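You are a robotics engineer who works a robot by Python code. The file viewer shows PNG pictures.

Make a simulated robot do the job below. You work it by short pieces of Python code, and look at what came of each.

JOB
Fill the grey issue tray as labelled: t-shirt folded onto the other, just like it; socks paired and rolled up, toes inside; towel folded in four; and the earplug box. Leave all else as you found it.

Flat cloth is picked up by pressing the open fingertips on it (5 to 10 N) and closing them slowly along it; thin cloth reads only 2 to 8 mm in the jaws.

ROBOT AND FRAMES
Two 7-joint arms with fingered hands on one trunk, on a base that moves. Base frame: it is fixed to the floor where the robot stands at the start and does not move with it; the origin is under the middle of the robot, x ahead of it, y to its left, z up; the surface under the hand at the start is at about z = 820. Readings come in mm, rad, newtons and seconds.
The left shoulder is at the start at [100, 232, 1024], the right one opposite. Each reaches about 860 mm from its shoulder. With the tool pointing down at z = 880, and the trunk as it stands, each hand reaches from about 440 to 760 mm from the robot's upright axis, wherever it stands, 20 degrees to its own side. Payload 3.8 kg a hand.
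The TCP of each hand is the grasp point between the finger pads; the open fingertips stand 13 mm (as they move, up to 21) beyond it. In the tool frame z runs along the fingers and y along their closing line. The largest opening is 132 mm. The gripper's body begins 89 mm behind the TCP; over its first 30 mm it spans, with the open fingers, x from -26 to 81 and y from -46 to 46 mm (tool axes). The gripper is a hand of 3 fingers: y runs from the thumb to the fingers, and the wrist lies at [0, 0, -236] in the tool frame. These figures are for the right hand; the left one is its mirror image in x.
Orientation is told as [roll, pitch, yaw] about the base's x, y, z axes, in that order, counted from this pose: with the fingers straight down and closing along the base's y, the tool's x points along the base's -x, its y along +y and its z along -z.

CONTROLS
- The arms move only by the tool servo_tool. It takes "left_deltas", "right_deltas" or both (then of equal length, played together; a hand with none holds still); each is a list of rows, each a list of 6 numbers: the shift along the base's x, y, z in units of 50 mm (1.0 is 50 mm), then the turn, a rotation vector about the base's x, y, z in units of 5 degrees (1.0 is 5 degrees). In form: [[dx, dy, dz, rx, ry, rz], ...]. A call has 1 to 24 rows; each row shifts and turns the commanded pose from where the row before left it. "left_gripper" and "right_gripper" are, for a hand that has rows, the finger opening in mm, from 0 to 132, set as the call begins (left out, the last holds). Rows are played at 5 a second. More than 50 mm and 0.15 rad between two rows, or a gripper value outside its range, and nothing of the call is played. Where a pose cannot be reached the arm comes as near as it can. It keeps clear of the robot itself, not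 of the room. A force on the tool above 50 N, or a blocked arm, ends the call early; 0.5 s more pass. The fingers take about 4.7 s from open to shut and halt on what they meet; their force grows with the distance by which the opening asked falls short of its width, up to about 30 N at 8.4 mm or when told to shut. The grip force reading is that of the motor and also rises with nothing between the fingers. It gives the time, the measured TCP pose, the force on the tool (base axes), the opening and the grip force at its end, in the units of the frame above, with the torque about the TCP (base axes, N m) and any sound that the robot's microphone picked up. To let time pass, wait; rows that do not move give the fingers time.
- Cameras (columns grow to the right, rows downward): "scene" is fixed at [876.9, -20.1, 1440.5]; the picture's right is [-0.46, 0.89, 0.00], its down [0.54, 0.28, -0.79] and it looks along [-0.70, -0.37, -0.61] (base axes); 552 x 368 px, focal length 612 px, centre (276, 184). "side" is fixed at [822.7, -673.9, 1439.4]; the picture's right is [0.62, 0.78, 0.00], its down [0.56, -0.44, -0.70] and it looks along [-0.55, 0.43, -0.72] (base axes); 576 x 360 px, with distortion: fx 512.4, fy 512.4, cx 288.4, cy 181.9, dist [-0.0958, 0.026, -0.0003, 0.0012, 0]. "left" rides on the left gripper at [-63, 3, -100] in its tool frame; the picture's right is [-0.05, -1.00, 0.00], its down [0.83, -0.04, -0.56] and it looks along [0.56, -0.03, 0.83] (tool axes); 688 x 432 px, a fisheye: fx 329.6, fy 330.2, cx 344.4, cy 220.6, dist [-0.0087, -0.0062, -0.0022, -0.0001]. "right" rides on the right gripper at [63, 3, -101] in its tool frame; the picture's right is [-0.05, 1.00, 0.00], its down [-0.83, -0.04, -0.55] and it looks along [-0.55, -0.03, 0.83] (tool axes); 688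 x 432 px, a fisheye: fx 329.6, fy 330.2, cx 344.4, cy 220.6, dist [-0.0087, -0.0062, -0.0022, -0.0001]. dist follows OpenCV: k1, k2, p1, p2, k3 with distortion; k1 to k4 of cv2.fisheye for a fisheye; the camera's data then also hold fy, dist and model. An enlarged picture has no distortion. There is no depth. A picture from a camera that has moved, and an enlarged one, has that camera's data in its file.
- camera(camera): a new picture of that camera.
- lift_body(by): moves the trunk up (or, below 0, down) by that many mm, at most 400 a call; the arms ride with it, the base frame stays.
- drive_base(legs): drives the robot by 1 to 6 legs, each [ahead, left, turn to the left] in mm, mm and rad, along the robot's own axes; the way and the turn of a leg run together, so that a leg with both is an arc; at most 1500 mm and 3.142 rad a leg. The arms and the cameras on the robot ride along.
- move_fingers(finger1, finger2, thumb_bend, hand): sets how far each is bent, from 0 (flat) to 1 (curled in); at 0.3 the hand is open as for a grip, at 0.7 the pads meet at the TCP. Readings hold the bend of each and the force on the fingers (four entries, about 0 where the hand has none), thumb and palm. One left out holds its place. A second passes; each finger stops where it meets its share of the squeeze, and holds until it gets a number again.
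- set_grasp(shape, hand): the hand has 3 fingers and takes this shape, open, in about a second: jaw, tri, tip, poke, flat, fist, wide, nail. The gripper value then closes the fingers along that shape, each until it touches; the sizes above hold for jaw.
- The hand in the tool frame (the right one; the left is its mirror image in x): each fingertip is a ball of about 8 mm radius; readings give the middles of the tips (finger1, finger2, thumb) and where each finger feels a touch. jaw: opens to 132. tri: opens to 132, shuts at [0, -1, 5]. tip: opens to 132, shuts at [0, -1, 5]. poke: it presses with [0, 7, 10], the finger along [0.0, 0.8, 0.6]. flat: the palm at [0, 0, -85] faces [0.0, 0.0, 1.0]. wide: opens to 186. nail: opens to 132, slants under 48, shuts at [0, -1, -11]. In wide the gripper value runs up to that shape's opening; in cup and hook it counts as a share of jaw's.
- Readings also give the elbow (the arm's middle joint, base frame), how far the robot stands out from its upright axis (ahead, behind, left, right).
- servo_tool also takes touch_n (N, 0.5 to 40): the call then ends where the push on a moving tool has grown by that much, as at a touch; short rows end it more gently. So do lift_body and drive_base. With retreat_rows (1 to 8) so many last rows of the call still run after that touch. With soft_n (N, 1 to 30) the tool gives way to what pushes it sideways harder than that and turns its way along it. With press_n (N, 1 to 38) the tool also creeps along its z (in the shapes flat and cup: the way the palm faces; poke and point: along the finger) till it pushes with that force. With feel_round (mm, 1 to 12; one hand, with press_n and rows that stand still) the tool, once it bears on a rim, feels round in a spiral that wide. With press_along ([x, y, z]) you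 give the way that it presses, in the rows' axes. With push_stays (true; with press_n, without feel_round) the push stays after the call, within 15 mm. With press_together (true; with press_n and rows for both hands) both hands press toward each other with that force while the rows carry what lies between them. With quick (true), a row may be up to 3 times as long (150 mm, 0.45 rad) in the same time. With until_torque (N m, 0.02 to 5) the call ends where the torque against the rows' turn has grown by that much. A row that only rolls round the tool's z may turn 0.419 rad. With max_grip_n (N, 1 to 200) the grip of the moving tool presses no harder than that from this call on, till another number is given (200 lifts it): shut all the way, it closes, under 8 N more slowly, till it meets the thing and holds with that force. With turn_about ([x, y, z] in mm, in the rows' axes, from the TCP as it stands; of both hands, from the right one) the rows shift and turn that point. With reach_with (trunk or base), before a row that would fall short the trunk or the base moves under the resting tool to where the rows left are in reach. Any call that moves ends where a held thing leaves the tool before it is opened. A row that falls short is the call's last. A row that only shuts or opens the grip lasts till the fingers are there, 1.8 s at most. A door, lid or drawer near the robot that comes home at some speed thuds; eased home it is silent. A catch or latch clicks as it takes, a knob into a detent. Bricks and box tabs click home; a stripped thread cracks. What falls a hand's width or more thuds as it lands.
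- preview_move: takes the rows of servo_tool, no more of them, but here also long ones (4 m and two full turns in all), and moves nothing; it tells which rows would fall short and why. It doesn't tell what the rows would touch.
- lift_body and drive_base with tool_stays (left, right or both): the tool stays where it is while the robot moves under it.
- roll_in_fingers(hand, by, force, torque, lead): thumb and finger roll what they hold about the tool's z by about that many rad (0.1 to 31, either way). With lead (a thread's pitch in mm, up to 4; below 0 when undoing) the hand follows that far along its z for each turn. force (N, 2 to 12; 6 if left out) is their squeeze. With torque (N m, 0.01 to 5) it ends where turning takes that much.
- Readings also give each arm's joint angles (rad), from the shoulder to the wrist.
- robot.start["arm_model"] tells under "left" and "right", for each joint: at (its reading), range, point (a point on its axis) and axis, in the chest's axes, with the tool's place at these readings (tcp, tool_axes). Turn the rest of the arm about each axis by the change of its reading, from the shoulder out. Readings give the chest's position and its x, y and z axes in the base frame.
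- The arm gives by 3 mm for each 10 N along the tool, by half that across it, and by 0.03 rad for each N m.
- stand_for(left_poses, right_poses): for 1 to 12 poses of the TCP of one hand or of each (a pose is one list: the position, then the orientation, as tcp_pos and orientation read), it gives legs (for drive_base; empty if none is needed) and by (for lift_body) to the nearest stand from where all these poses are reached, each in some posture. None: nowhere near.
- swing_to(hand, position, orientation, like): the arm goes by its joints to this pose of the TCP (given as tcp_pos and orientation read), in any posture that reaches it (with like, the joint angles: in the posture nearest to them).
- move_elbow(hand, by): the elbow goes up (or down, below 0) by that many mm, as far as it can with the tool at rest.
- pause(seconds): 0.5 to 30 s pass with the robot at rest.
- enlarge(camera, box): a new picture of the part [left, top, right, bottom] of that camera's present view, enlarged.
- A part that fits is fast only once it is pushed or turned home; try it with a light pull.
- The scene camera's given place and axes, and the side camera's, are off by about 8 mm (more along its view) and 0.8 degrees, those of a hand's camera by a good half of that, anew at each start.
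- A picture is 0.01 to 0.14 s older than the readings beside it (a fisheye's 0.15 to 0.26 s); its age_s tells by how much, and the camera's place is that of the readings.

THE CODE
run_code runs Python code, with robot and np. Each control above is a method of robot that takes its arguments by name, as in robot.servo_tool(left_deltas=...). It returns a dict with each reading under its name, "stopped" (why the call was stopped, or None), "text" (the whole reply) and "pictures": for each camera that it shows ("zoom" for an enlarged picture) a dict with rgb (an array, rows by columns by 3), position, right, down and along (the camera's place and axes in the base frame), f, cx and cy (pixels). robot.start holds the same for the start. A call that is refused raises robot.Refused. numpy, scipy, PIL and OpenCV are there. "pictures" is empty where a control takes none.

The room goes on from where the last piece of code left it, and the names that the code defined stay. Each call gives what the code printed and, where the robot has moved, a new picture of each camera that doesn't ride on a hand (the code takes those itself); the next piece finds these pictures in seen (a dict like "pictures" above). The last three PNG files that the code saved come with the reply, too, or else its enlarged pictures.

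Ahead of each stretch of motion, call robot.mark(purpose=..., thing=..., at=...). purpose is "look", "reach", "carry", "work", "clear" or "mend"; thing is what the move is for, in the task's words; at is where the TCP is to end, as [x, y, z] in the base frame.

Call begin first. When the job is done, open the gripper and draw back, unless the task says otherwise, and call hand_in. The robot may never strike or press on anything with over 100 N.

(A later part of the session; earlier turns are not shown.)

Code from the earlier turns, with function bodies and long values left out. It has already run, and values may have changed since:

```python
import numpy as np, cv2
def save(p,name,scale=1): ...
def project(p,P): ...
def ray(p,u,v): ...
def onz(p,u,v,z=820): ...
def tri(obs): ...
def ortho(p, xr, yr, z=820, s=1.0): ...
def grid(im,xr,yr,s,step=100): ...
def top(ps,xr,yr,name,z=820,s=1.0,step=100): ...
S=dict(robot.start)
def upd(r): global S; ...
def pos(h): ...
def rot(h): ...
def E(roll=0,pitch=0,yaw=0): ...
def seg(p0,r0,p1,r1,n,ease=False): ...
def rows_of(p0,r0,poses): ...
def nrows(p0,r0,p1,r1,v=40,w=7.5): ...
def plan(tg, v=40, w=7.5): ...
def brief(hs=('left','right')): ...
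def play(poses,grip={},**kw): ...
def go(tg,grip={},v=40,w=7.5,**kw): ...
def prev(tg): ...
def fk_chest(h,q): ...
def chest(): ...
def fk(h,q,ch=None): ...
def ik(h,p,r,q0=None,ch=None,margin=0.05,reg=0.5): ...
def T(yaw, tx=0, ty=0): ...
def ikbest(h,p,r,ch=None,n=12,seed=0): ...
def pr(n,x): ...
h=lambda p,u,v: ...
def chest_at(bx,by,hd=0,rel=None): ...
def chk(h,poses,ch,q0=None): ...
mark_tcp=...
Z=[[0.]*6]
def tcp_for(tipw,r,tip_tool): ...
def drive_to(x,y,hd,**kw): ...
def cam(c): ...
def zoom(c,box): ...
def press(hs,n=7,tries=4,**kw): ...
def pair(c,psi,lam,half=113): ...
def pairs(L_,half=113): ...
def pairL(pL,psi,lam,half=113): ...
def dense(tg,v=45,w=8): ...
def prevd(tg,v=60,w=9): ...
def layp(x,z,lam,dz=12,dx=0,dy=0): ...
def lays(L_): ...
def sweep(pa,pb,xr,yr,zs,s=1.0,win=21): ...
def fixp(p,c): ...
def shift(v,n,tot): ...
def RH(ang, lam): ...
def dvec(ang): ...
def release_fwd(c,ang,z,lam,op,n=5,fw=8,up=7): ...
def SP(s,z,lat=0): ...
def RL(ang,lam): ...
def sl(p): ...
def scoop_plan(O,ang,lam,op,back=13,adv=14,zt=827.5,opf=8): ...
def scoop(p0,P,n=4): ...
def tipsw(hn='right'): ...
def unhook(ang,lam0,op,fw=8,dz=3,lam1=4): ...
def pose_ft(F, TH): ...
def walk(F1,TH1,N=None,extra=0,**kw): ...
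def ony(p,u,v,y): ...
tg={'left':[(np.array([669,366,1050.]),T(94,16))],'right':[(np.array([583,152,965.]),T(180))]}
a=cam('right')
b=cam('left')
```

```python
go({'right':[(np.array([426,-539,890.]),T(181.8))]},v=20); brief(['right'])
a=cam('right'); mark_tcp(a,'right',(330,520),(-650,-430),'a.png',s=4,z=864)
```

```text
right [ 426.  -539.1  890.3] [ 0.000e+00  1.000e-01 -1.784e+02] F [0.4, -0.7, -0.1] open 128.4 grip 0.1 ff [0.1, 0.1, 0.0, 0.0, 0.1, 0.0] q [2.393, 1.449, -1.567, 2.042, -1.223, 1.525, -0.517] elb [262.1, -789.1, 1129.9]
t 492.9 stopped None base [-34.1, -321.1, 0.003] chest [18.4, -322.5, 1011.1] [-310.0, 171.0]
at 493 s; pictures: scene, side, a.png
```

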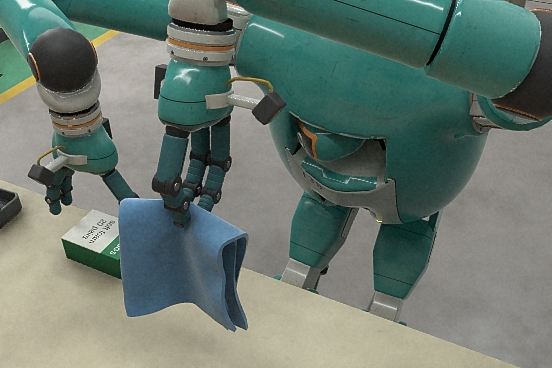

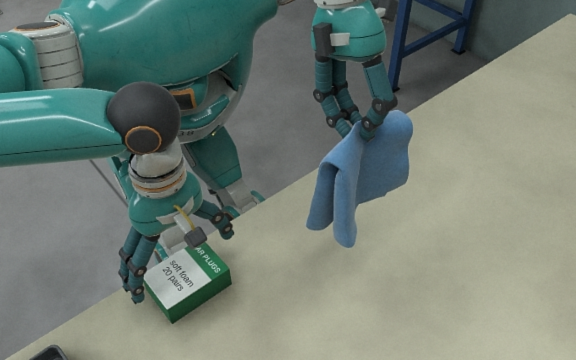

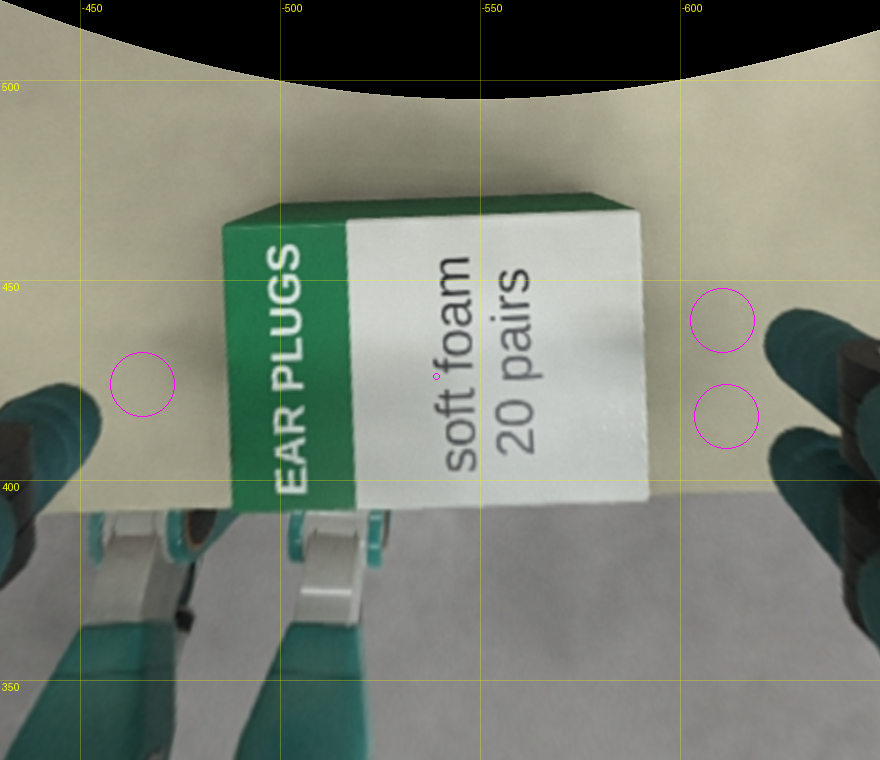

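```python
go({'right':[(np.array([429,-539,850.]),T(181.8))]},v=14)
upd(robot.servo_tool(right_deltas=Z*7,right_gripper=60,max_grip_n=12)); brief()
save(cam('right'),'a.png',1.3)
if 90<S['right_opening']<110 and S['right_gripper_force']>5:
    robot.mark(purpose='carry',thing='earplug box to the tray',at=[543,-1195,850])
    tg={'right':[(np.array([431,-541,895.]),T(180)),(np.array([490,-570,975.]),T(94))]}
    if prevd(tg): go(tg,v=[12,20],w=7); brief()
save(cam('right'),'b.png',1.3); save(cam('left'),'c.png',1.3)
```

```text
left [ 509.8 -318.8 1049.1] [-16.    0.6  94.1] F [0.5, 0.6, -0.4] open 3.9 grip 9.9 ff [0.1, 0.0, 0.0, 0.0, 0.0, 0.0] q [2.615, 0.764, -1.36, 1.407, -1.339, 1.726, 1.299] elb [338.1, -53.9, 1193.0]
right [ 429.4 -538.5  849.9] [ 0.000e+00  1.000e-01 -1.779e+02] F [0.0, -0.7, -0.2] open 90.8 grip 12.1 ff [6.0, 5.8, 0.0, 0.0, 11.7, 0.0] q [2.328, 1.433, -1.618, 2.065, -1.297, 1.435, -0.511] elb [268.1, -788.1, 1119.1]
t 496.4 stopped None base [-34.1, -321.1, 0.003] chest [18.5, -322.7, 1011.8] [-310.0, 171.0]
every row is in reach
STOPPED stopped in row 12 (right hand): the held thing left the tool; the commanded pose is now the measured one
left [ 509.9 -318.8 1049.1] [-16.    0.6  94.1] F [0.6, 0.5, -0.1] open 3.9 grip 10.0 ff [0.1, 0.0, 0.0, 0.0, 0.0, 0.1] q [2.618, 0.764, -1.358, 1.405, -1.339, 1.728, 1.299] elb [338.0, -55.0, 1193.3]
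right [ 465.3 -558.9  942.9] [ -0.2  -0.4 128.5] F [0.1, -0.7, -0.2] open 61.5 grip 0.1 ff [0.1, 0.0, 0.1, 0.1, 0.0, 0.0] q [2.525, 1.415, -1.641, 1.81, -1.145, 1.618, 0.236] elb [262.1, -777.1, 1152.0]
t 499.1 stopped stopped in row 12 (right hand): the held thing left the tool; the commanded pose is now the measured one base [-34.1, -321.1, 0.003] chest [18.4, -322.6, 1010.9] [-310.0, 172.0]
at 499 s; pictures: scene, side, a.png, b.png, c.png
```

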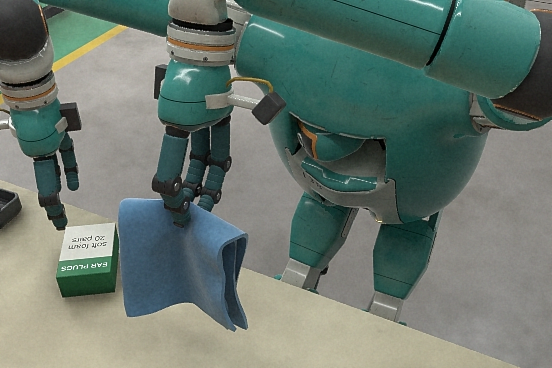

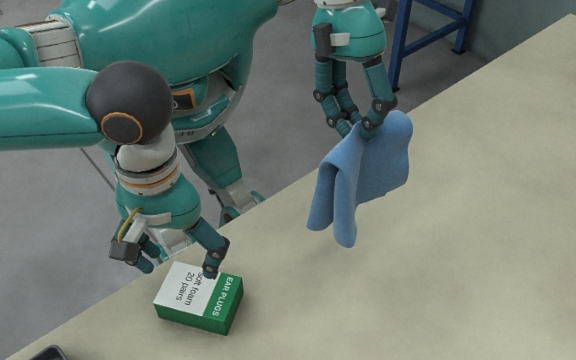

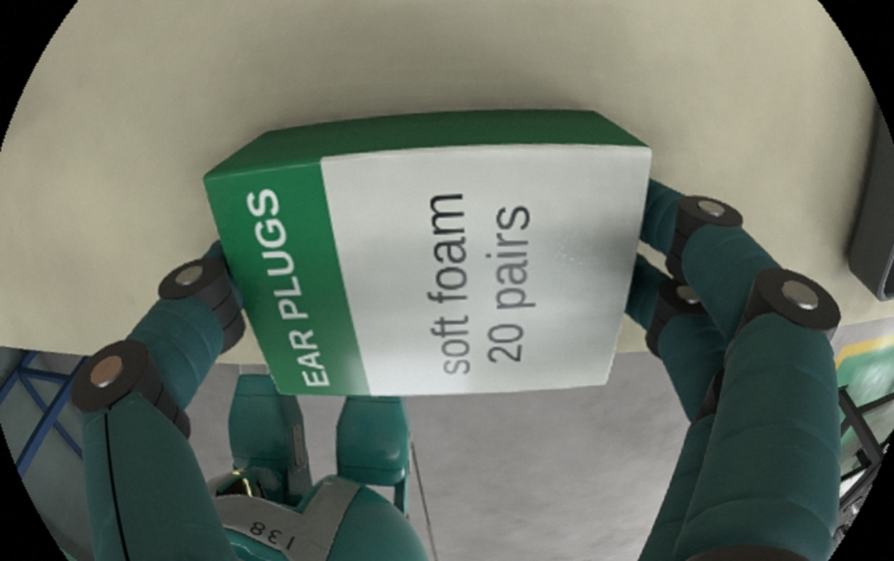

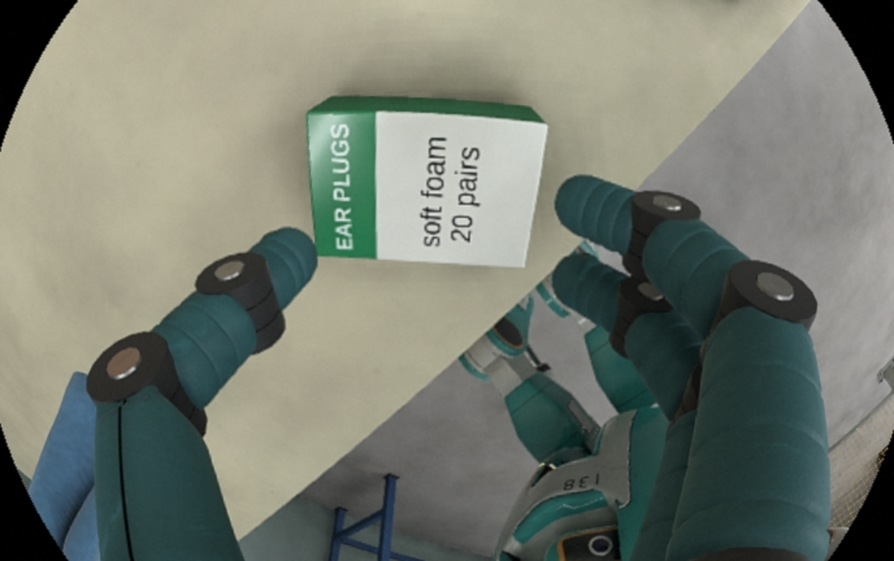

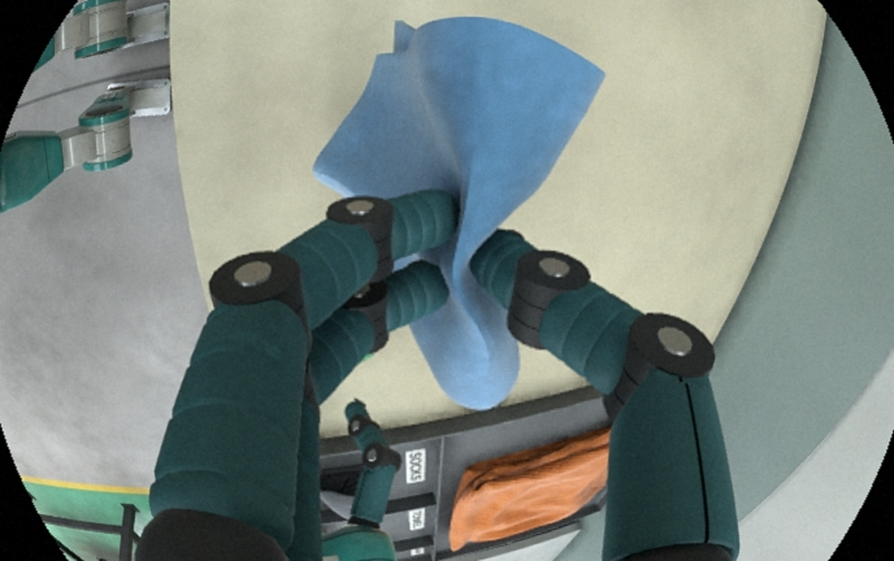

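```python
print([l for l in S['text'].split('\n') if 'sound' in l.lower() or 'thud' in l.lower() or 'microph' in l.lower()] if 'text' in S else 'n/a', [k for k in S if 'sound' in k or 'heard' in k])
a=cam('right'); mark_tcp(a,'right',(370,560),(-660,-450),'a.png',s=4,z=868)
save(zoom('scene',[30,200,150,310]),'b.png',1.2)
```

```text
[] []
at 499 s; pictures: a.png, b.png
```

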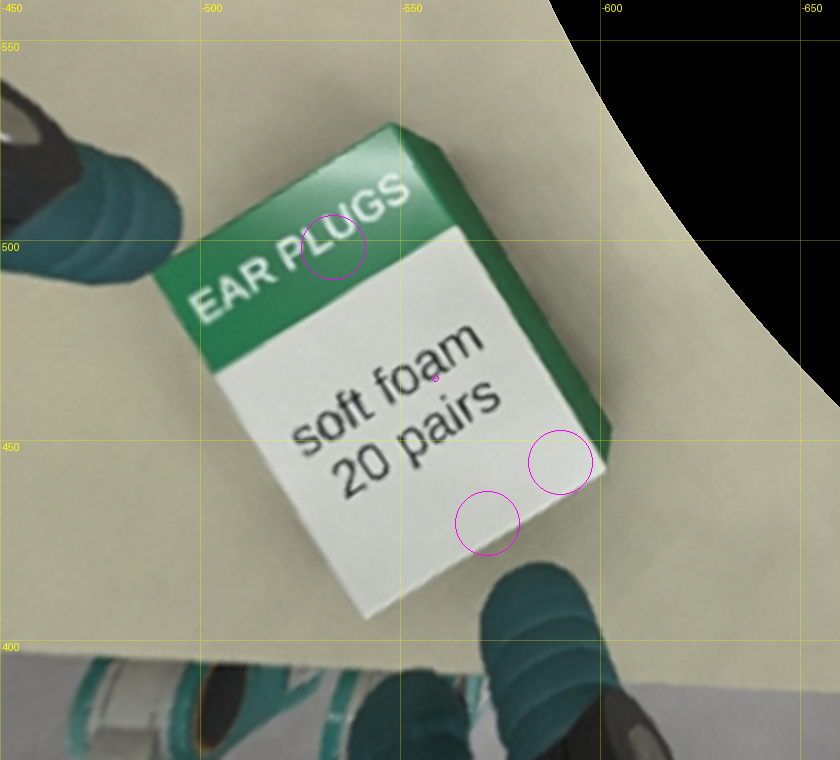

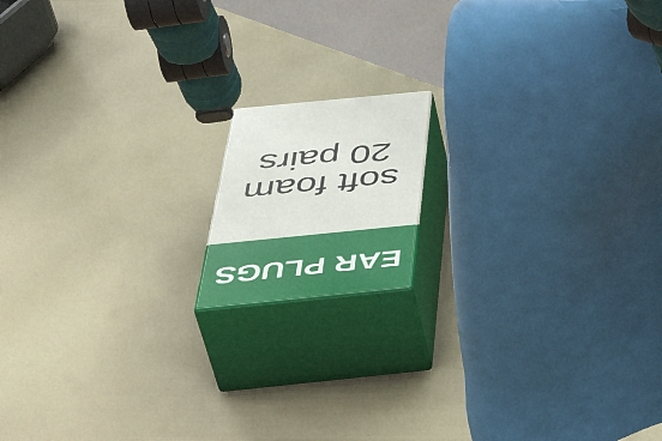

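```python
robot.mark(purpose='mend',thing='pick the earplug box up again',at=[467,-545,852])
tg={'right':[(np.array([467,-546,905.]),T(211.5)),(np.array([467,-544.5,851.]),T(211.5))]}
if prevd(tg):
    go(tg,v=[12,14],w=8,grip={'right':100})
    save(cam('right'),'a.png',1.3)
    upd(robot.servo_tool(right_deltas=Z*9,right_gripper=55,max_grip_n=9)); brief(['right']); print(S['right_fingertips'])
    b0=cam('right'); save(b0,'b.png',1.3)
    robot.mark(purpose='carry',thing='earplug box to the tray',at=[543,-1195,852])
    go({'right':[(np.array([467,-544.5,868.]),None)]},v=8); brief(['right']); print(S['right_fingertips'])
    b1=cam('right'); save(b1,'c.png',1.3)
```

```text
every row is in reach
right [ 467.4 -544.1  851.6] [ 1.000e-01 -1.000e-01 -1.485e+02] F [0.1, -0.8, -0.4] open 64.6 grip 9.4 ff [3.6, 4.2, 0.0, 0.1, 7.8, 0.1] q [2.272, 1.377, -1.562, 1.909, -1.307, 1.477, -1.117] elb [284.1, -778.0, 1109.0]
t 505.3 stopped None base [-34.1, -321.1, 0.003] chest [18.3, -322.6, 1011.0] [-310.0, 172.0]
[[11.0, 35.7, 5.2], [-12.1, 37.3, 5.0], [0.6, -45.6, 4.1]]
right [ 467.4 -544.2  868.4] [ 1.000e-01 -1.000e-01 -1.485e+02] F [0.1, -1.0, -0.8] open 64.6 grip 9.1 ff [3.6, 4.1, 0.0, 0.1, 7.8, 0.0] q [2.297, 1.381, -1.543, 1.897, -1.283, 1.515, -1.124] elb [282.2, -778.0, 1113.9]
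t 506.3 stopped None base [-34.1, -321.1, 0.003] chest [18.3, -322.5, 1011.0] [-310.0, 172.0]
[[11.0, 35.7, 5.2], [-12.1, 37.3, 5.0], [0.6, -45.6, 4.1]]
at 506 s; pictures: scene, side, a.png, b.png, c.png
```

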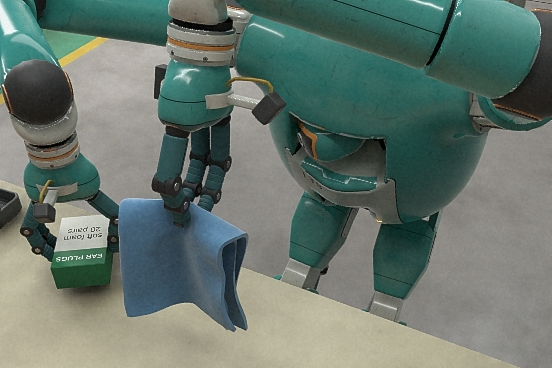

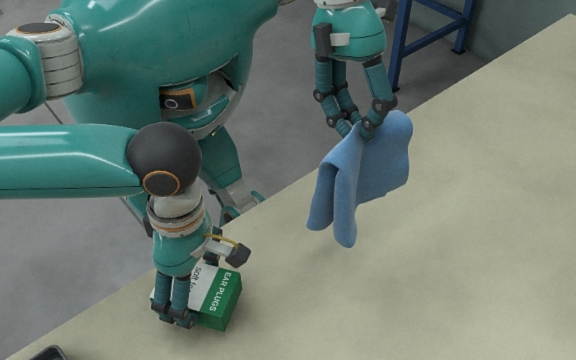

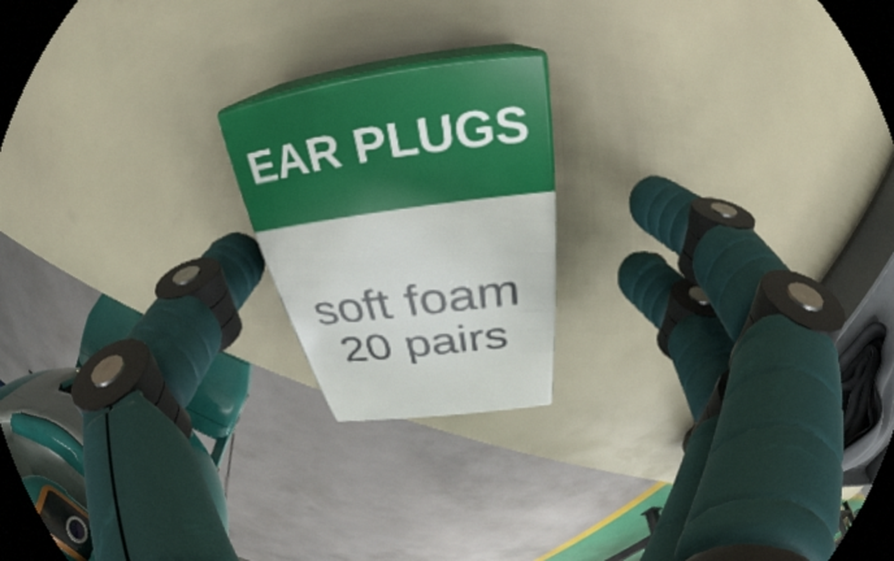

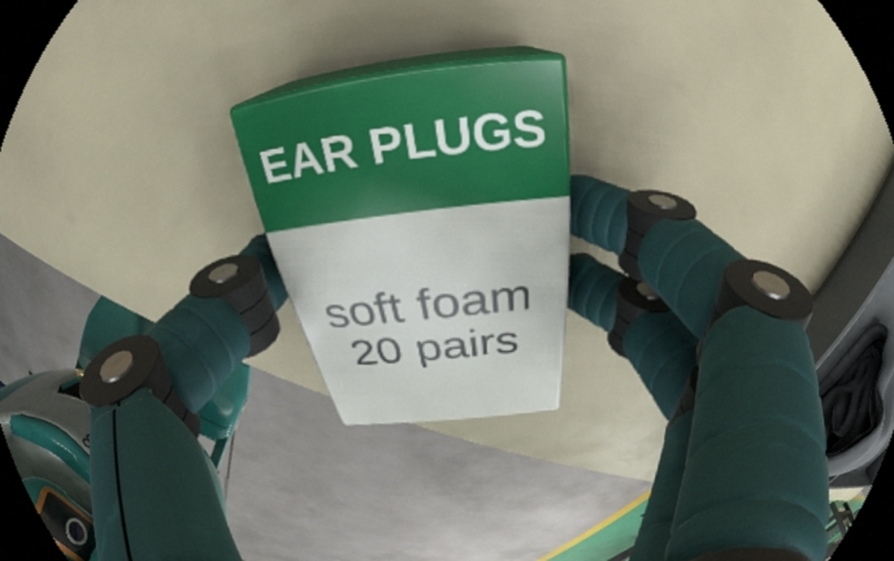

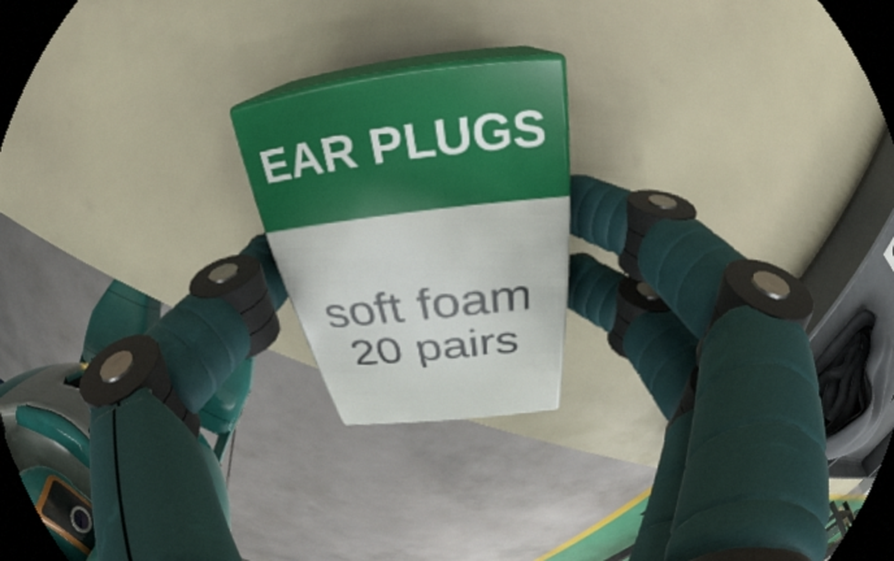

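```python
tg={'right':[(np.array([472,-548,900.]),T(218)),(np.array([500,-565,950.]),T(274))]}
if prevd(tg):
    go(tg,v=12,w=6); brief(['right']); print(S['right_fingertips'])
    b2=cam('right'); save(b2,'c.png',1.3)
    if 62<S['right_opening']<68 and not S['stopped']:
        robot.mark(purpose='carry',thing='folded towel and earplug box to the tray',at=[530,-1028,1050])
        drive_to(-15,-1028,0.2); brief(); print(S['right_fingertips'])
save(cam('right'),'b.png',1.3); save(cam('left'),'a.png',1.3)
```

```text
every row is in reach
right [ 499.9 -565.3  950.1] [ -0.2   0.2 -86.3] F [0.3, -0.9, -0.7] open 64.5 grip 9.1 ff [3.7, 4.1, 0.1, 0.0, 7.8, 0.0] q [2.354, 1.346, -1.421, 1.648, -1.225, 1.733, -2.36] elb [286.3, -766.9, 1129.0]
t 509.2 stopped None base [-34.1, -321.1, 0.003] chest [18.3, -322.6, 1011.0] [-310.0, 172.0]
[[11.0, 35.7, 5.2], [-12.1, 37.3, 5.0], [0.6, -45.6, 4.1]]
left [  528.9 -1024.6  1049.2] [-16.    0.7  94.1] F [0.5, 0.3, -0.2] open 3.9 grip 10.1 ff [0.0, 0.0, 0.1, 0.0, 0.0, 0.1] q [2.616, 0.764, -1.358, 1.405, -1.339, 1.728, 1.299] elb [357.0, -761.0, 1193.0]
right [  518.9 -1270.9   949.3] [ -0.2   0.2 -86.4] F [0.4, -1.0, -0.7] open 64.5 grip 9.0 ff [3.6, 4.2, 0.1, 0.0, 7.7, 0.1] q [2.354, 1.346, -1.422, 1.649, -1.225, 1.731, -2.354] elb [304.9, -1473.0, 1128.0]
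t 515.9 stopped None base [-16.4, -1026.0, 0.011] chest [37.5, -1028.2, 1011.0] [-310.0, 172.0]
[[11.0, 35.7, 5.2], [-12.1, 37.3, 5.0], [0.6, -45.6, 4.1]]
at 518 s; pictures: scene, side, c.png, b.png, a.png
```

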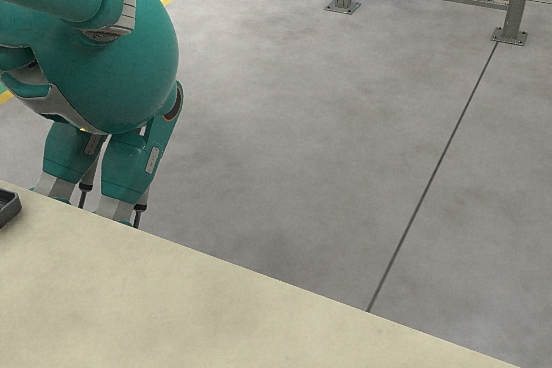

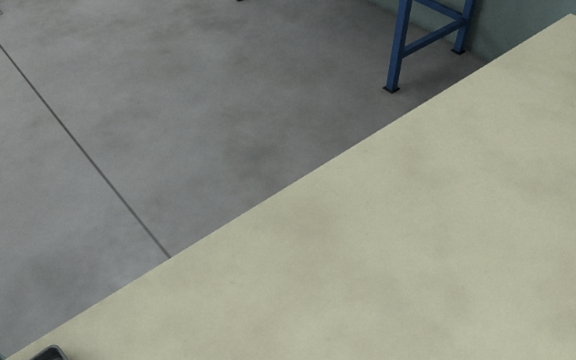

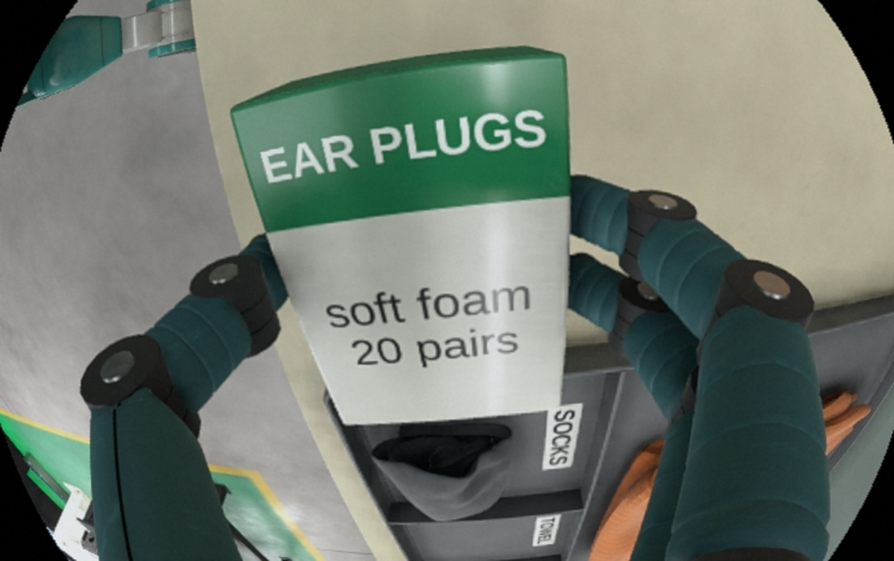

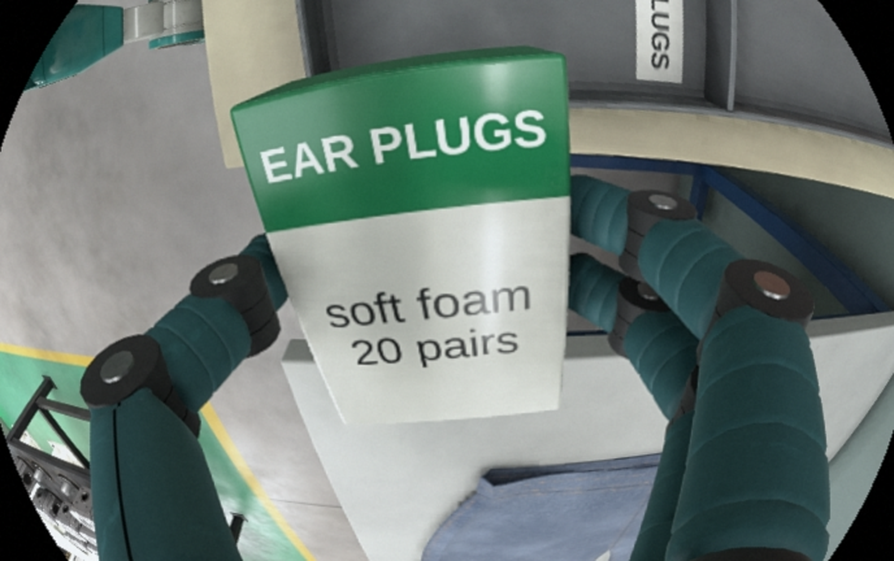

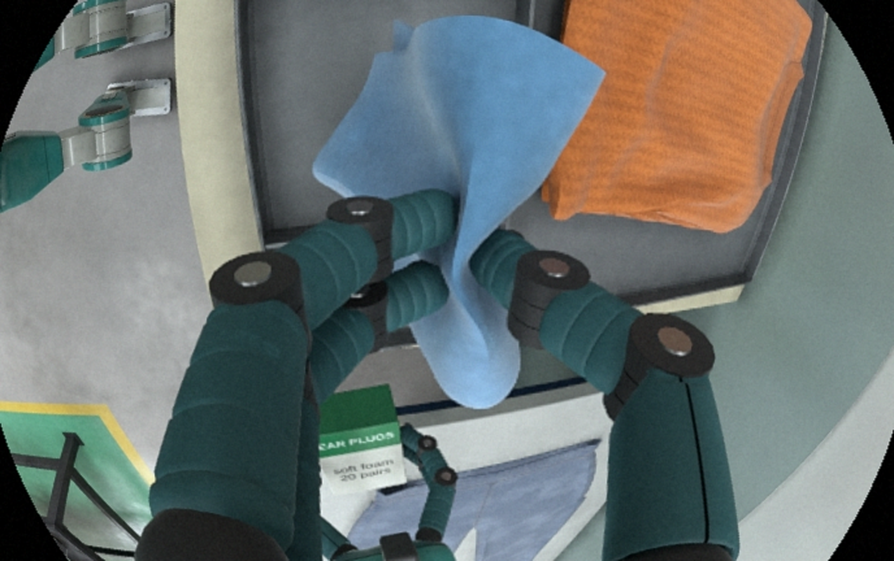

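```python
sc=cam('scene'); sd=cam('side'); b=cam('left')
t0=np.array([509.8,-318.8,1049.1])
for nm,ps_,pd_ in [('thumb half, fold edge',(128,316),(348,246)),('left corner a',(246,331),(408,183)),('left corner b',(233,332),(385,197)),('top left',(246,234),(409,118)),('top right',(120,200),(325,160)),('mid bottom',(185,303),(358,205))]:
    X,e=tri([(sc,*ps_),(sd,*pd_)]); print(nm,np.round(X-t0),np.round(e,1))
top([b],(360,720),(-1320,-880),'a.png',z=823,s=2,step=50)
a=cam('right'); top([a],(360,720),(-1320,-1080),'b.png',z=826,s=2.5,step=50)
```

```text
thumb half, fold edge [  50.  -50. -130.] [1. 1.]
left corner a [  25.   82. -114.] [5.8 5.8]
left corner b [  10.   58. -142.] [3.4 3.4]
top left [ 7. 75. -2.] [9.4 9.4]
top right [ 13. -65.   1.] [0.8 0.8]
mid bottom [  13.    1. -120.] [1.2 1.2]
at 519 s; pictures: a.png, b.png
```

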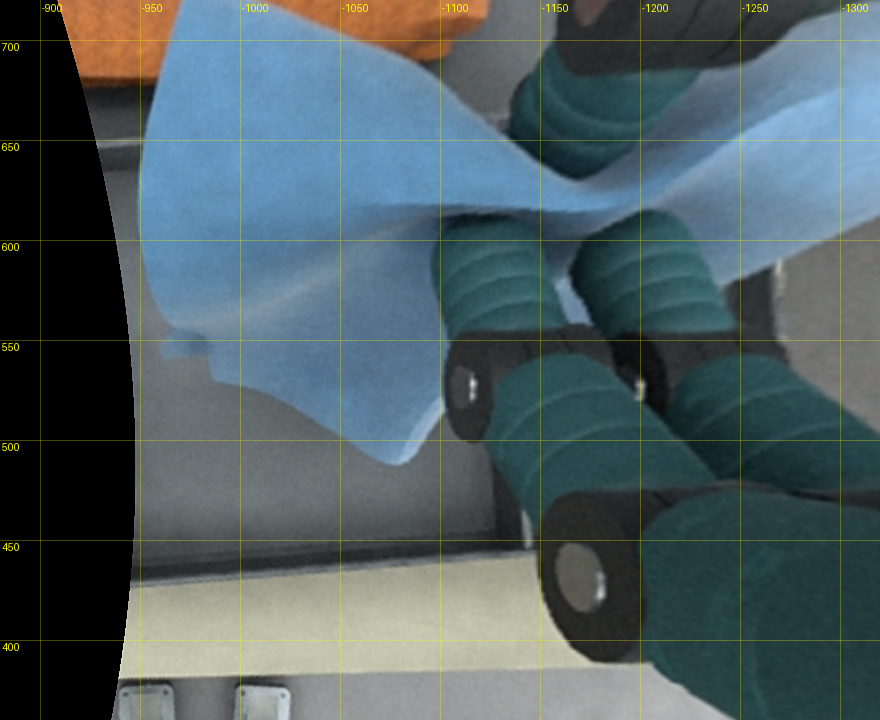

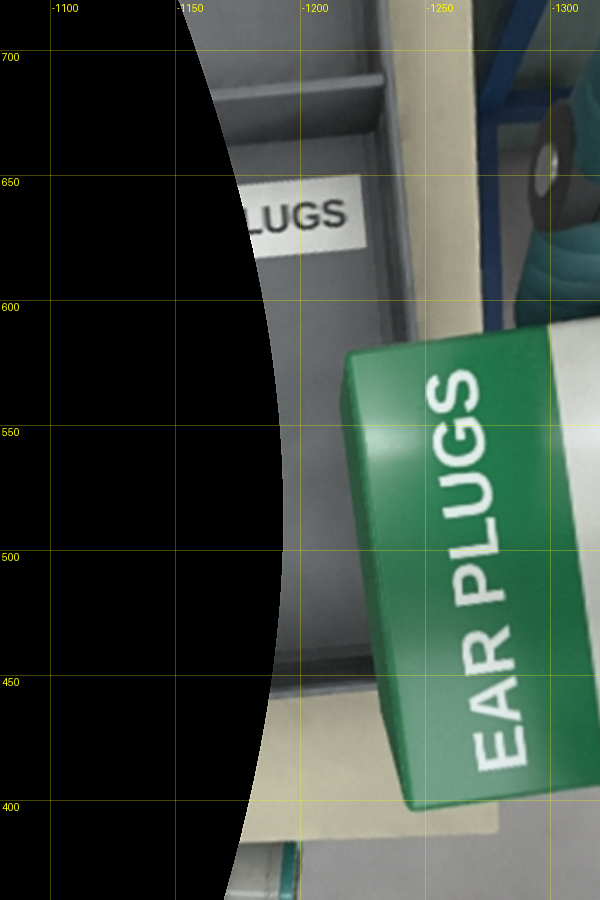

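```python
robot.mark(purpose='carry',thing='folded towel into its compartment',at=[481,-1028,866])
tg={'left':[(np.array([604,-1019,1003.]),T(94,16)),(np.array([602,-1019,968.]),T(94,17)),(np.array([574,-1021,944.]),T(94,21)),(np.array([526,-1025,900.]),T(94,27))]}
tg2={'left':tg['left']+[(np.array([481,-1028,866.]),T(94,32))]}
if prevd(tg2):
    go(tg,v=[18,9,9,10],w=4); brief(['left'])
b=cam('left'); save(b,'a.png',1.5); mark_tcp(b,'left',(400,720),(-1180,-880),'b.png',s=2.5,z=828)
```

```text
every row is in reach
left [  525.2 -1025.9   900. ] [-27.    1.9  93.7] F [0.4, 0.5, 0.3] open 3.8 grip 10.0 ff [0.1, 0.0, 0.0, 0.1, 0.0, 0.0] q [2.424, 0.827, -1.497, 1.874, -1.703, 1.445, 1.665] elb [378.9, -730.1, 1136.9]
t 523.1 stopped None base [-16.4, -1026.2, 0.011] chest [37.3, -1028.7, 1011.2] [-310.0, 172.0]
at 523 s; pictures: scene, side, a.png, b.png
```

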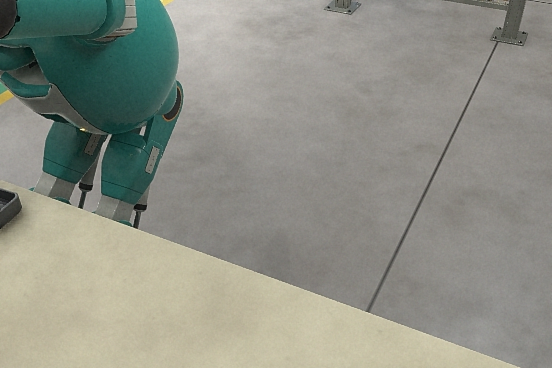

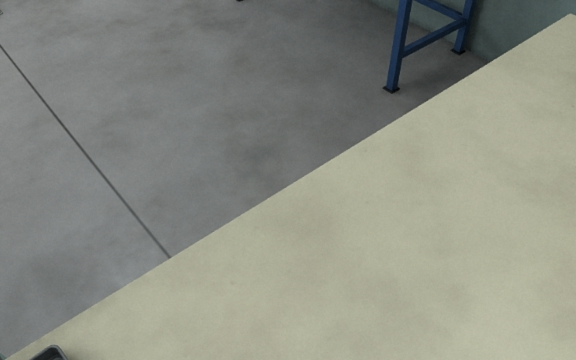

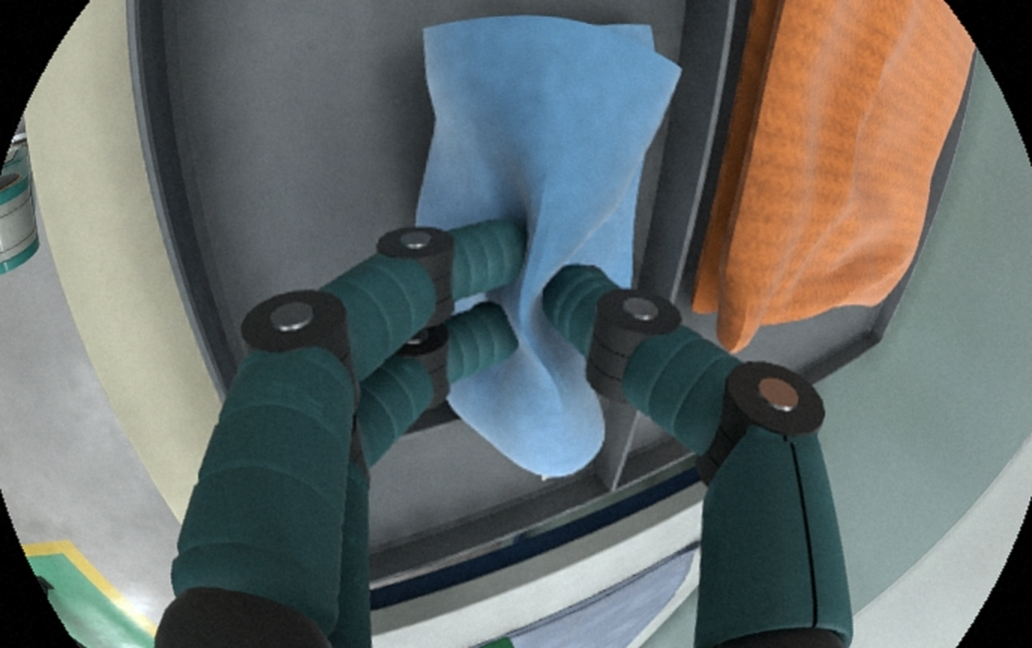

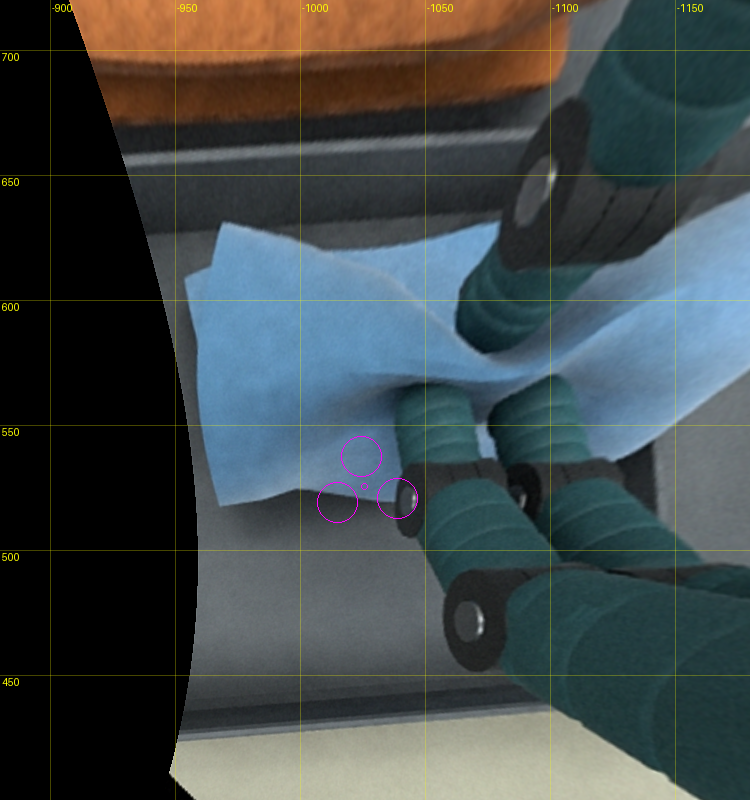

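```python
go({'left':[(np.array([500,-1027,878.]),T(94,31)),(np.array([483,-1028,864.]),T(94,33))]},v=8,w=4); brief(['left'])
b=cam('left'); save(b,'a.png',1.5); mark_tcp(b,'left',(400,720),(-1180,-880),'b.png',s=2.5,z=830)
```

```text
left [  483.1 -1028.    863.7] [-32.7   2.   93.1] F [0.3, 0.3, -0.1] open 3.7 grip 10.2 ff [0.0, 0.0, 0.1, 0.0, 0.0, 0.0] q [2.396, 0.799, -1.543, 2.101, -1.88, 1.475, 1.929] elb [384.1, -737.0, 1126.1]
t 525.2 stopped None base [-16.4, -1026.2, 0.011] chest [37.4, -1028.7, 1011.2] [-310.0, 172.0]
at 525 s; pictures: scene, side, a.png, b.png
```

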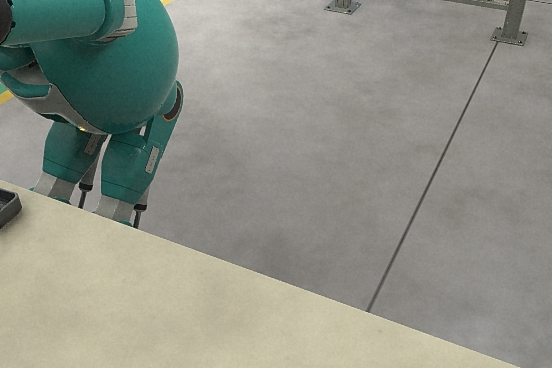

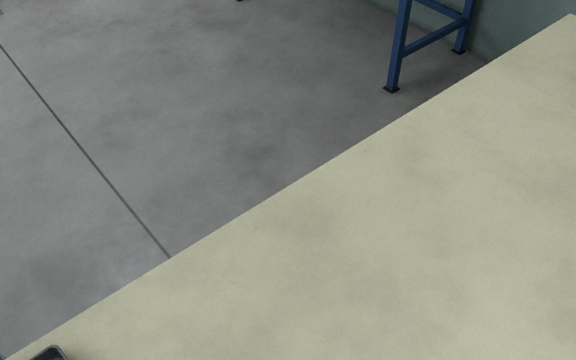

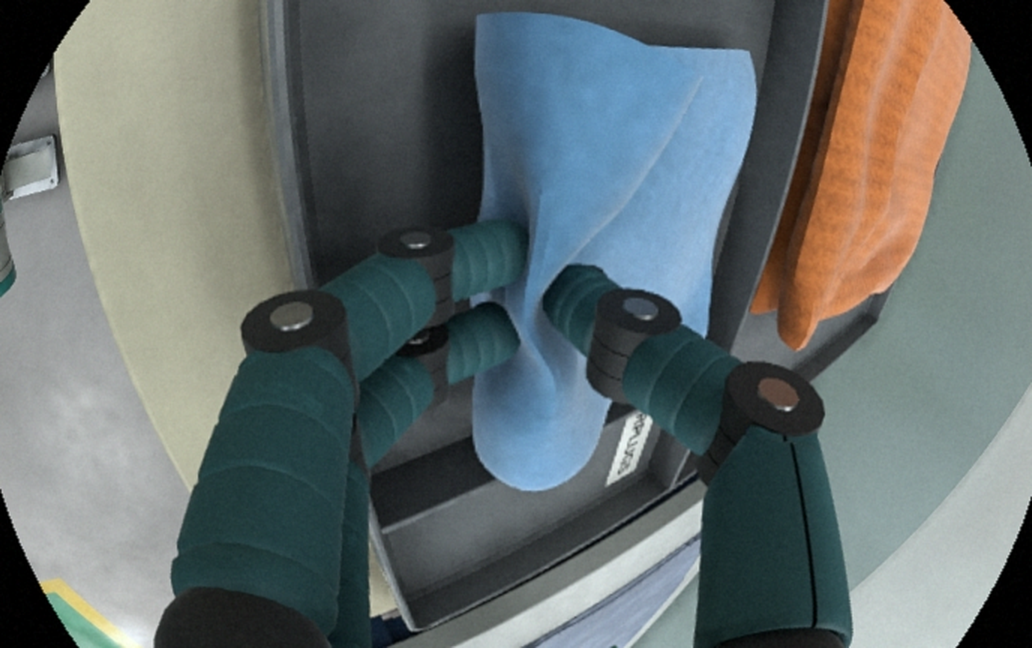

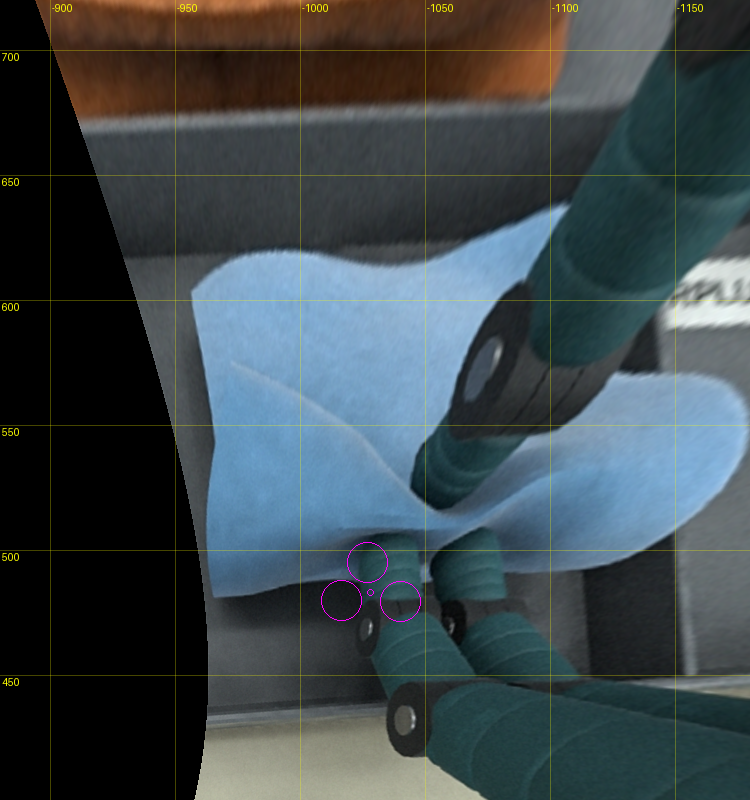

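```python
robot.mark(purpose='clear',thing='towel',at=[500,-1010,965])
p=pos('left').copy(); p1=p+[-6,0,7]; p2=p+[-24,-1,26]; p3=np.array([490,-1020,955.])
P=seg(p,rot('left'),p1,T(94,33),5)+seg(p1,T(94,33),p2,T(94,28),4)+seg(p2,T(94,28),p3,T(94,8),5)
play({'left':P},grip={'left':40}); brief(['left'])
b=cam('left'); save(b,'a.png',1.5); mark_tcp(b,'left',(400,720),(-1280,-880),'b.png',s=2.2,z=836)
```

```text
left [  489.8 -1019.8   956.1] [-8.   0.8 94.3] F [0.3, 0.3, 0.0] open 41.6 grip 0.0 ff [0.0, 0.0, 0.0, 0.0, 0.1, 0.0] q [2.461, 0.822, -1.361, 1.642, -1.306, 1.635, 1.445] elb [374.1, -734.0, 1150.0]
t 528.3 stopped None base [-16.4, -1026.2, 0.011] chest [37.4, -1029.0, 1011.1] [-310.0, 172.0]
at 528 s; pictures: scene, side, a.png, b.png
```

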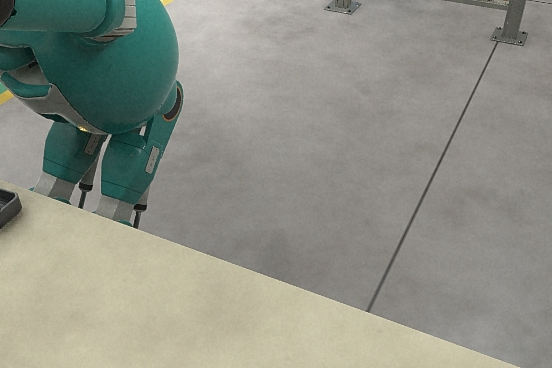

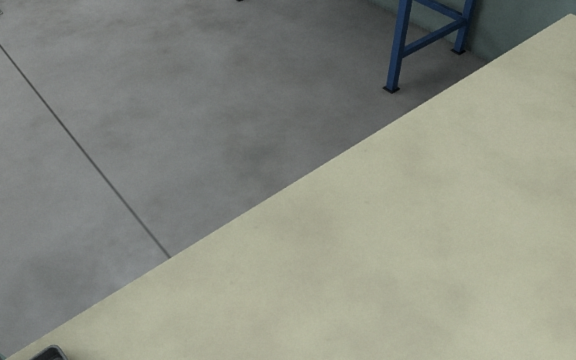

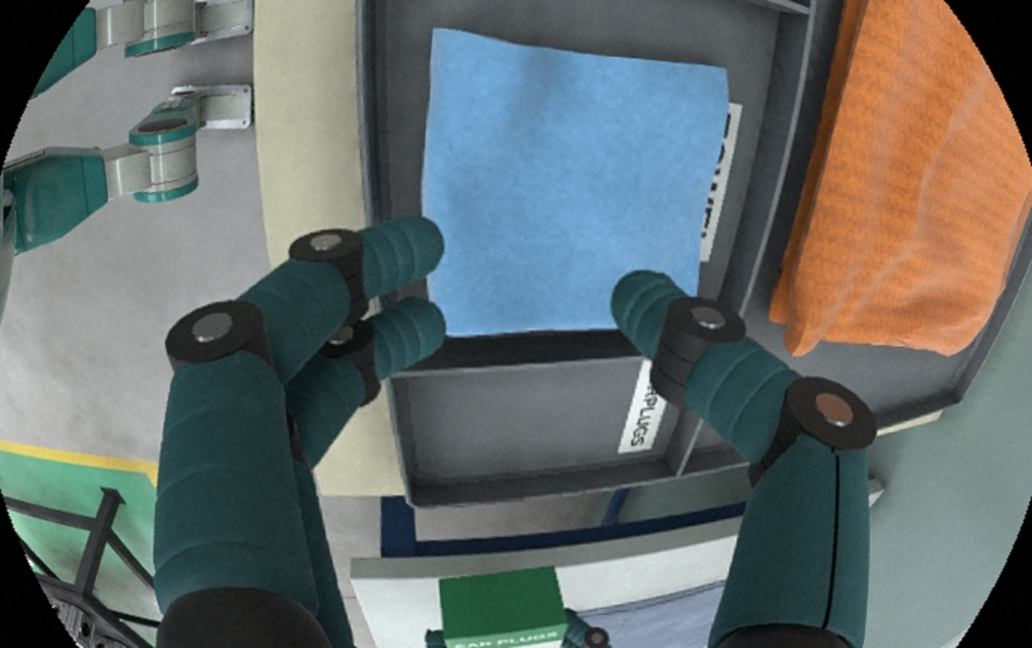

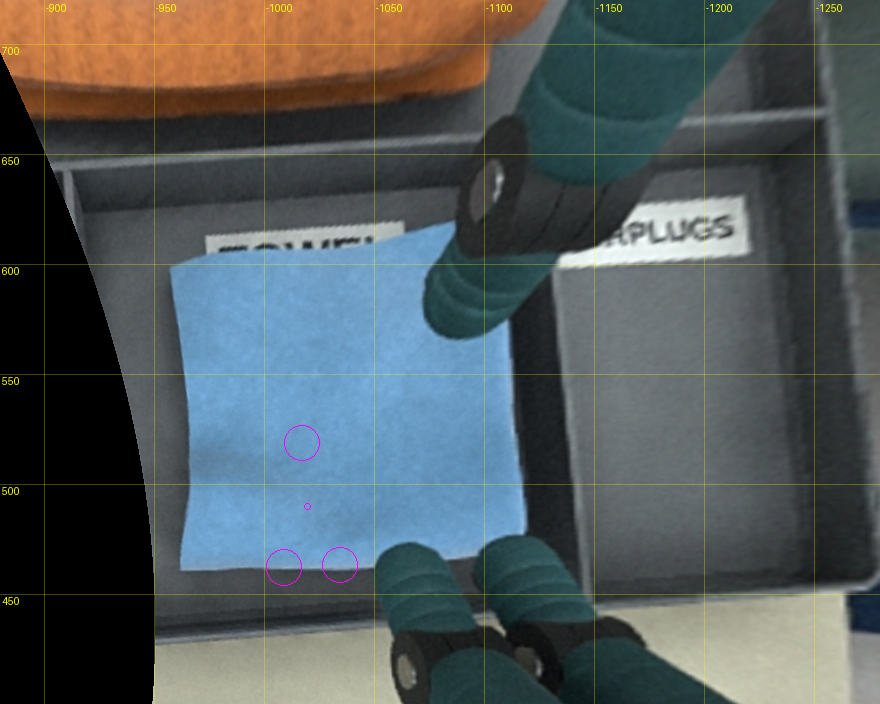

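```python
pl=cam('left'); pr=cam('right')
save(pl,'l.png',1.5); save(pr,'r.png',1.5)
print(brief())
top([pl],(380,720),(-1330,-1050),'tl.png',z=853,s=3,step=20)
```

```text
left [  489.8 -1019.8   956.1] [-8.   0.8 94.3] F [0.3, 0.3, 0.0] open 41.6 grip 0.0 ff [0.0, 0.0, 0.0, 0.0, 0.1, 0.0] q [2.461, 0.822, -1.361, 1.642, -1.306, 1.635, 1.445] elb [374.1, -734.0, 1150.0]
right [  518.7 -1271.7   949.6] [ -0.2   0.2 -86.4] F [0.2, -0.7, -0.4] open 65.1 grip 9.0 ff [4.7, 4.0, 0.1, 0.1, 8.8, 0.0] q [2.354, 1.346, -1.422, 1.649, -1.225, 1.731, -2.354] elb [305.2, -1473.1, 1128.9]
t 528.3 stopped None base [-16.4, -1026.2, 0.011] chest [37.4, -1029.0, 1011.1] [-310.0, 172.0]
None
at 528 s; pictures: l.png, r.png, tl.png
```

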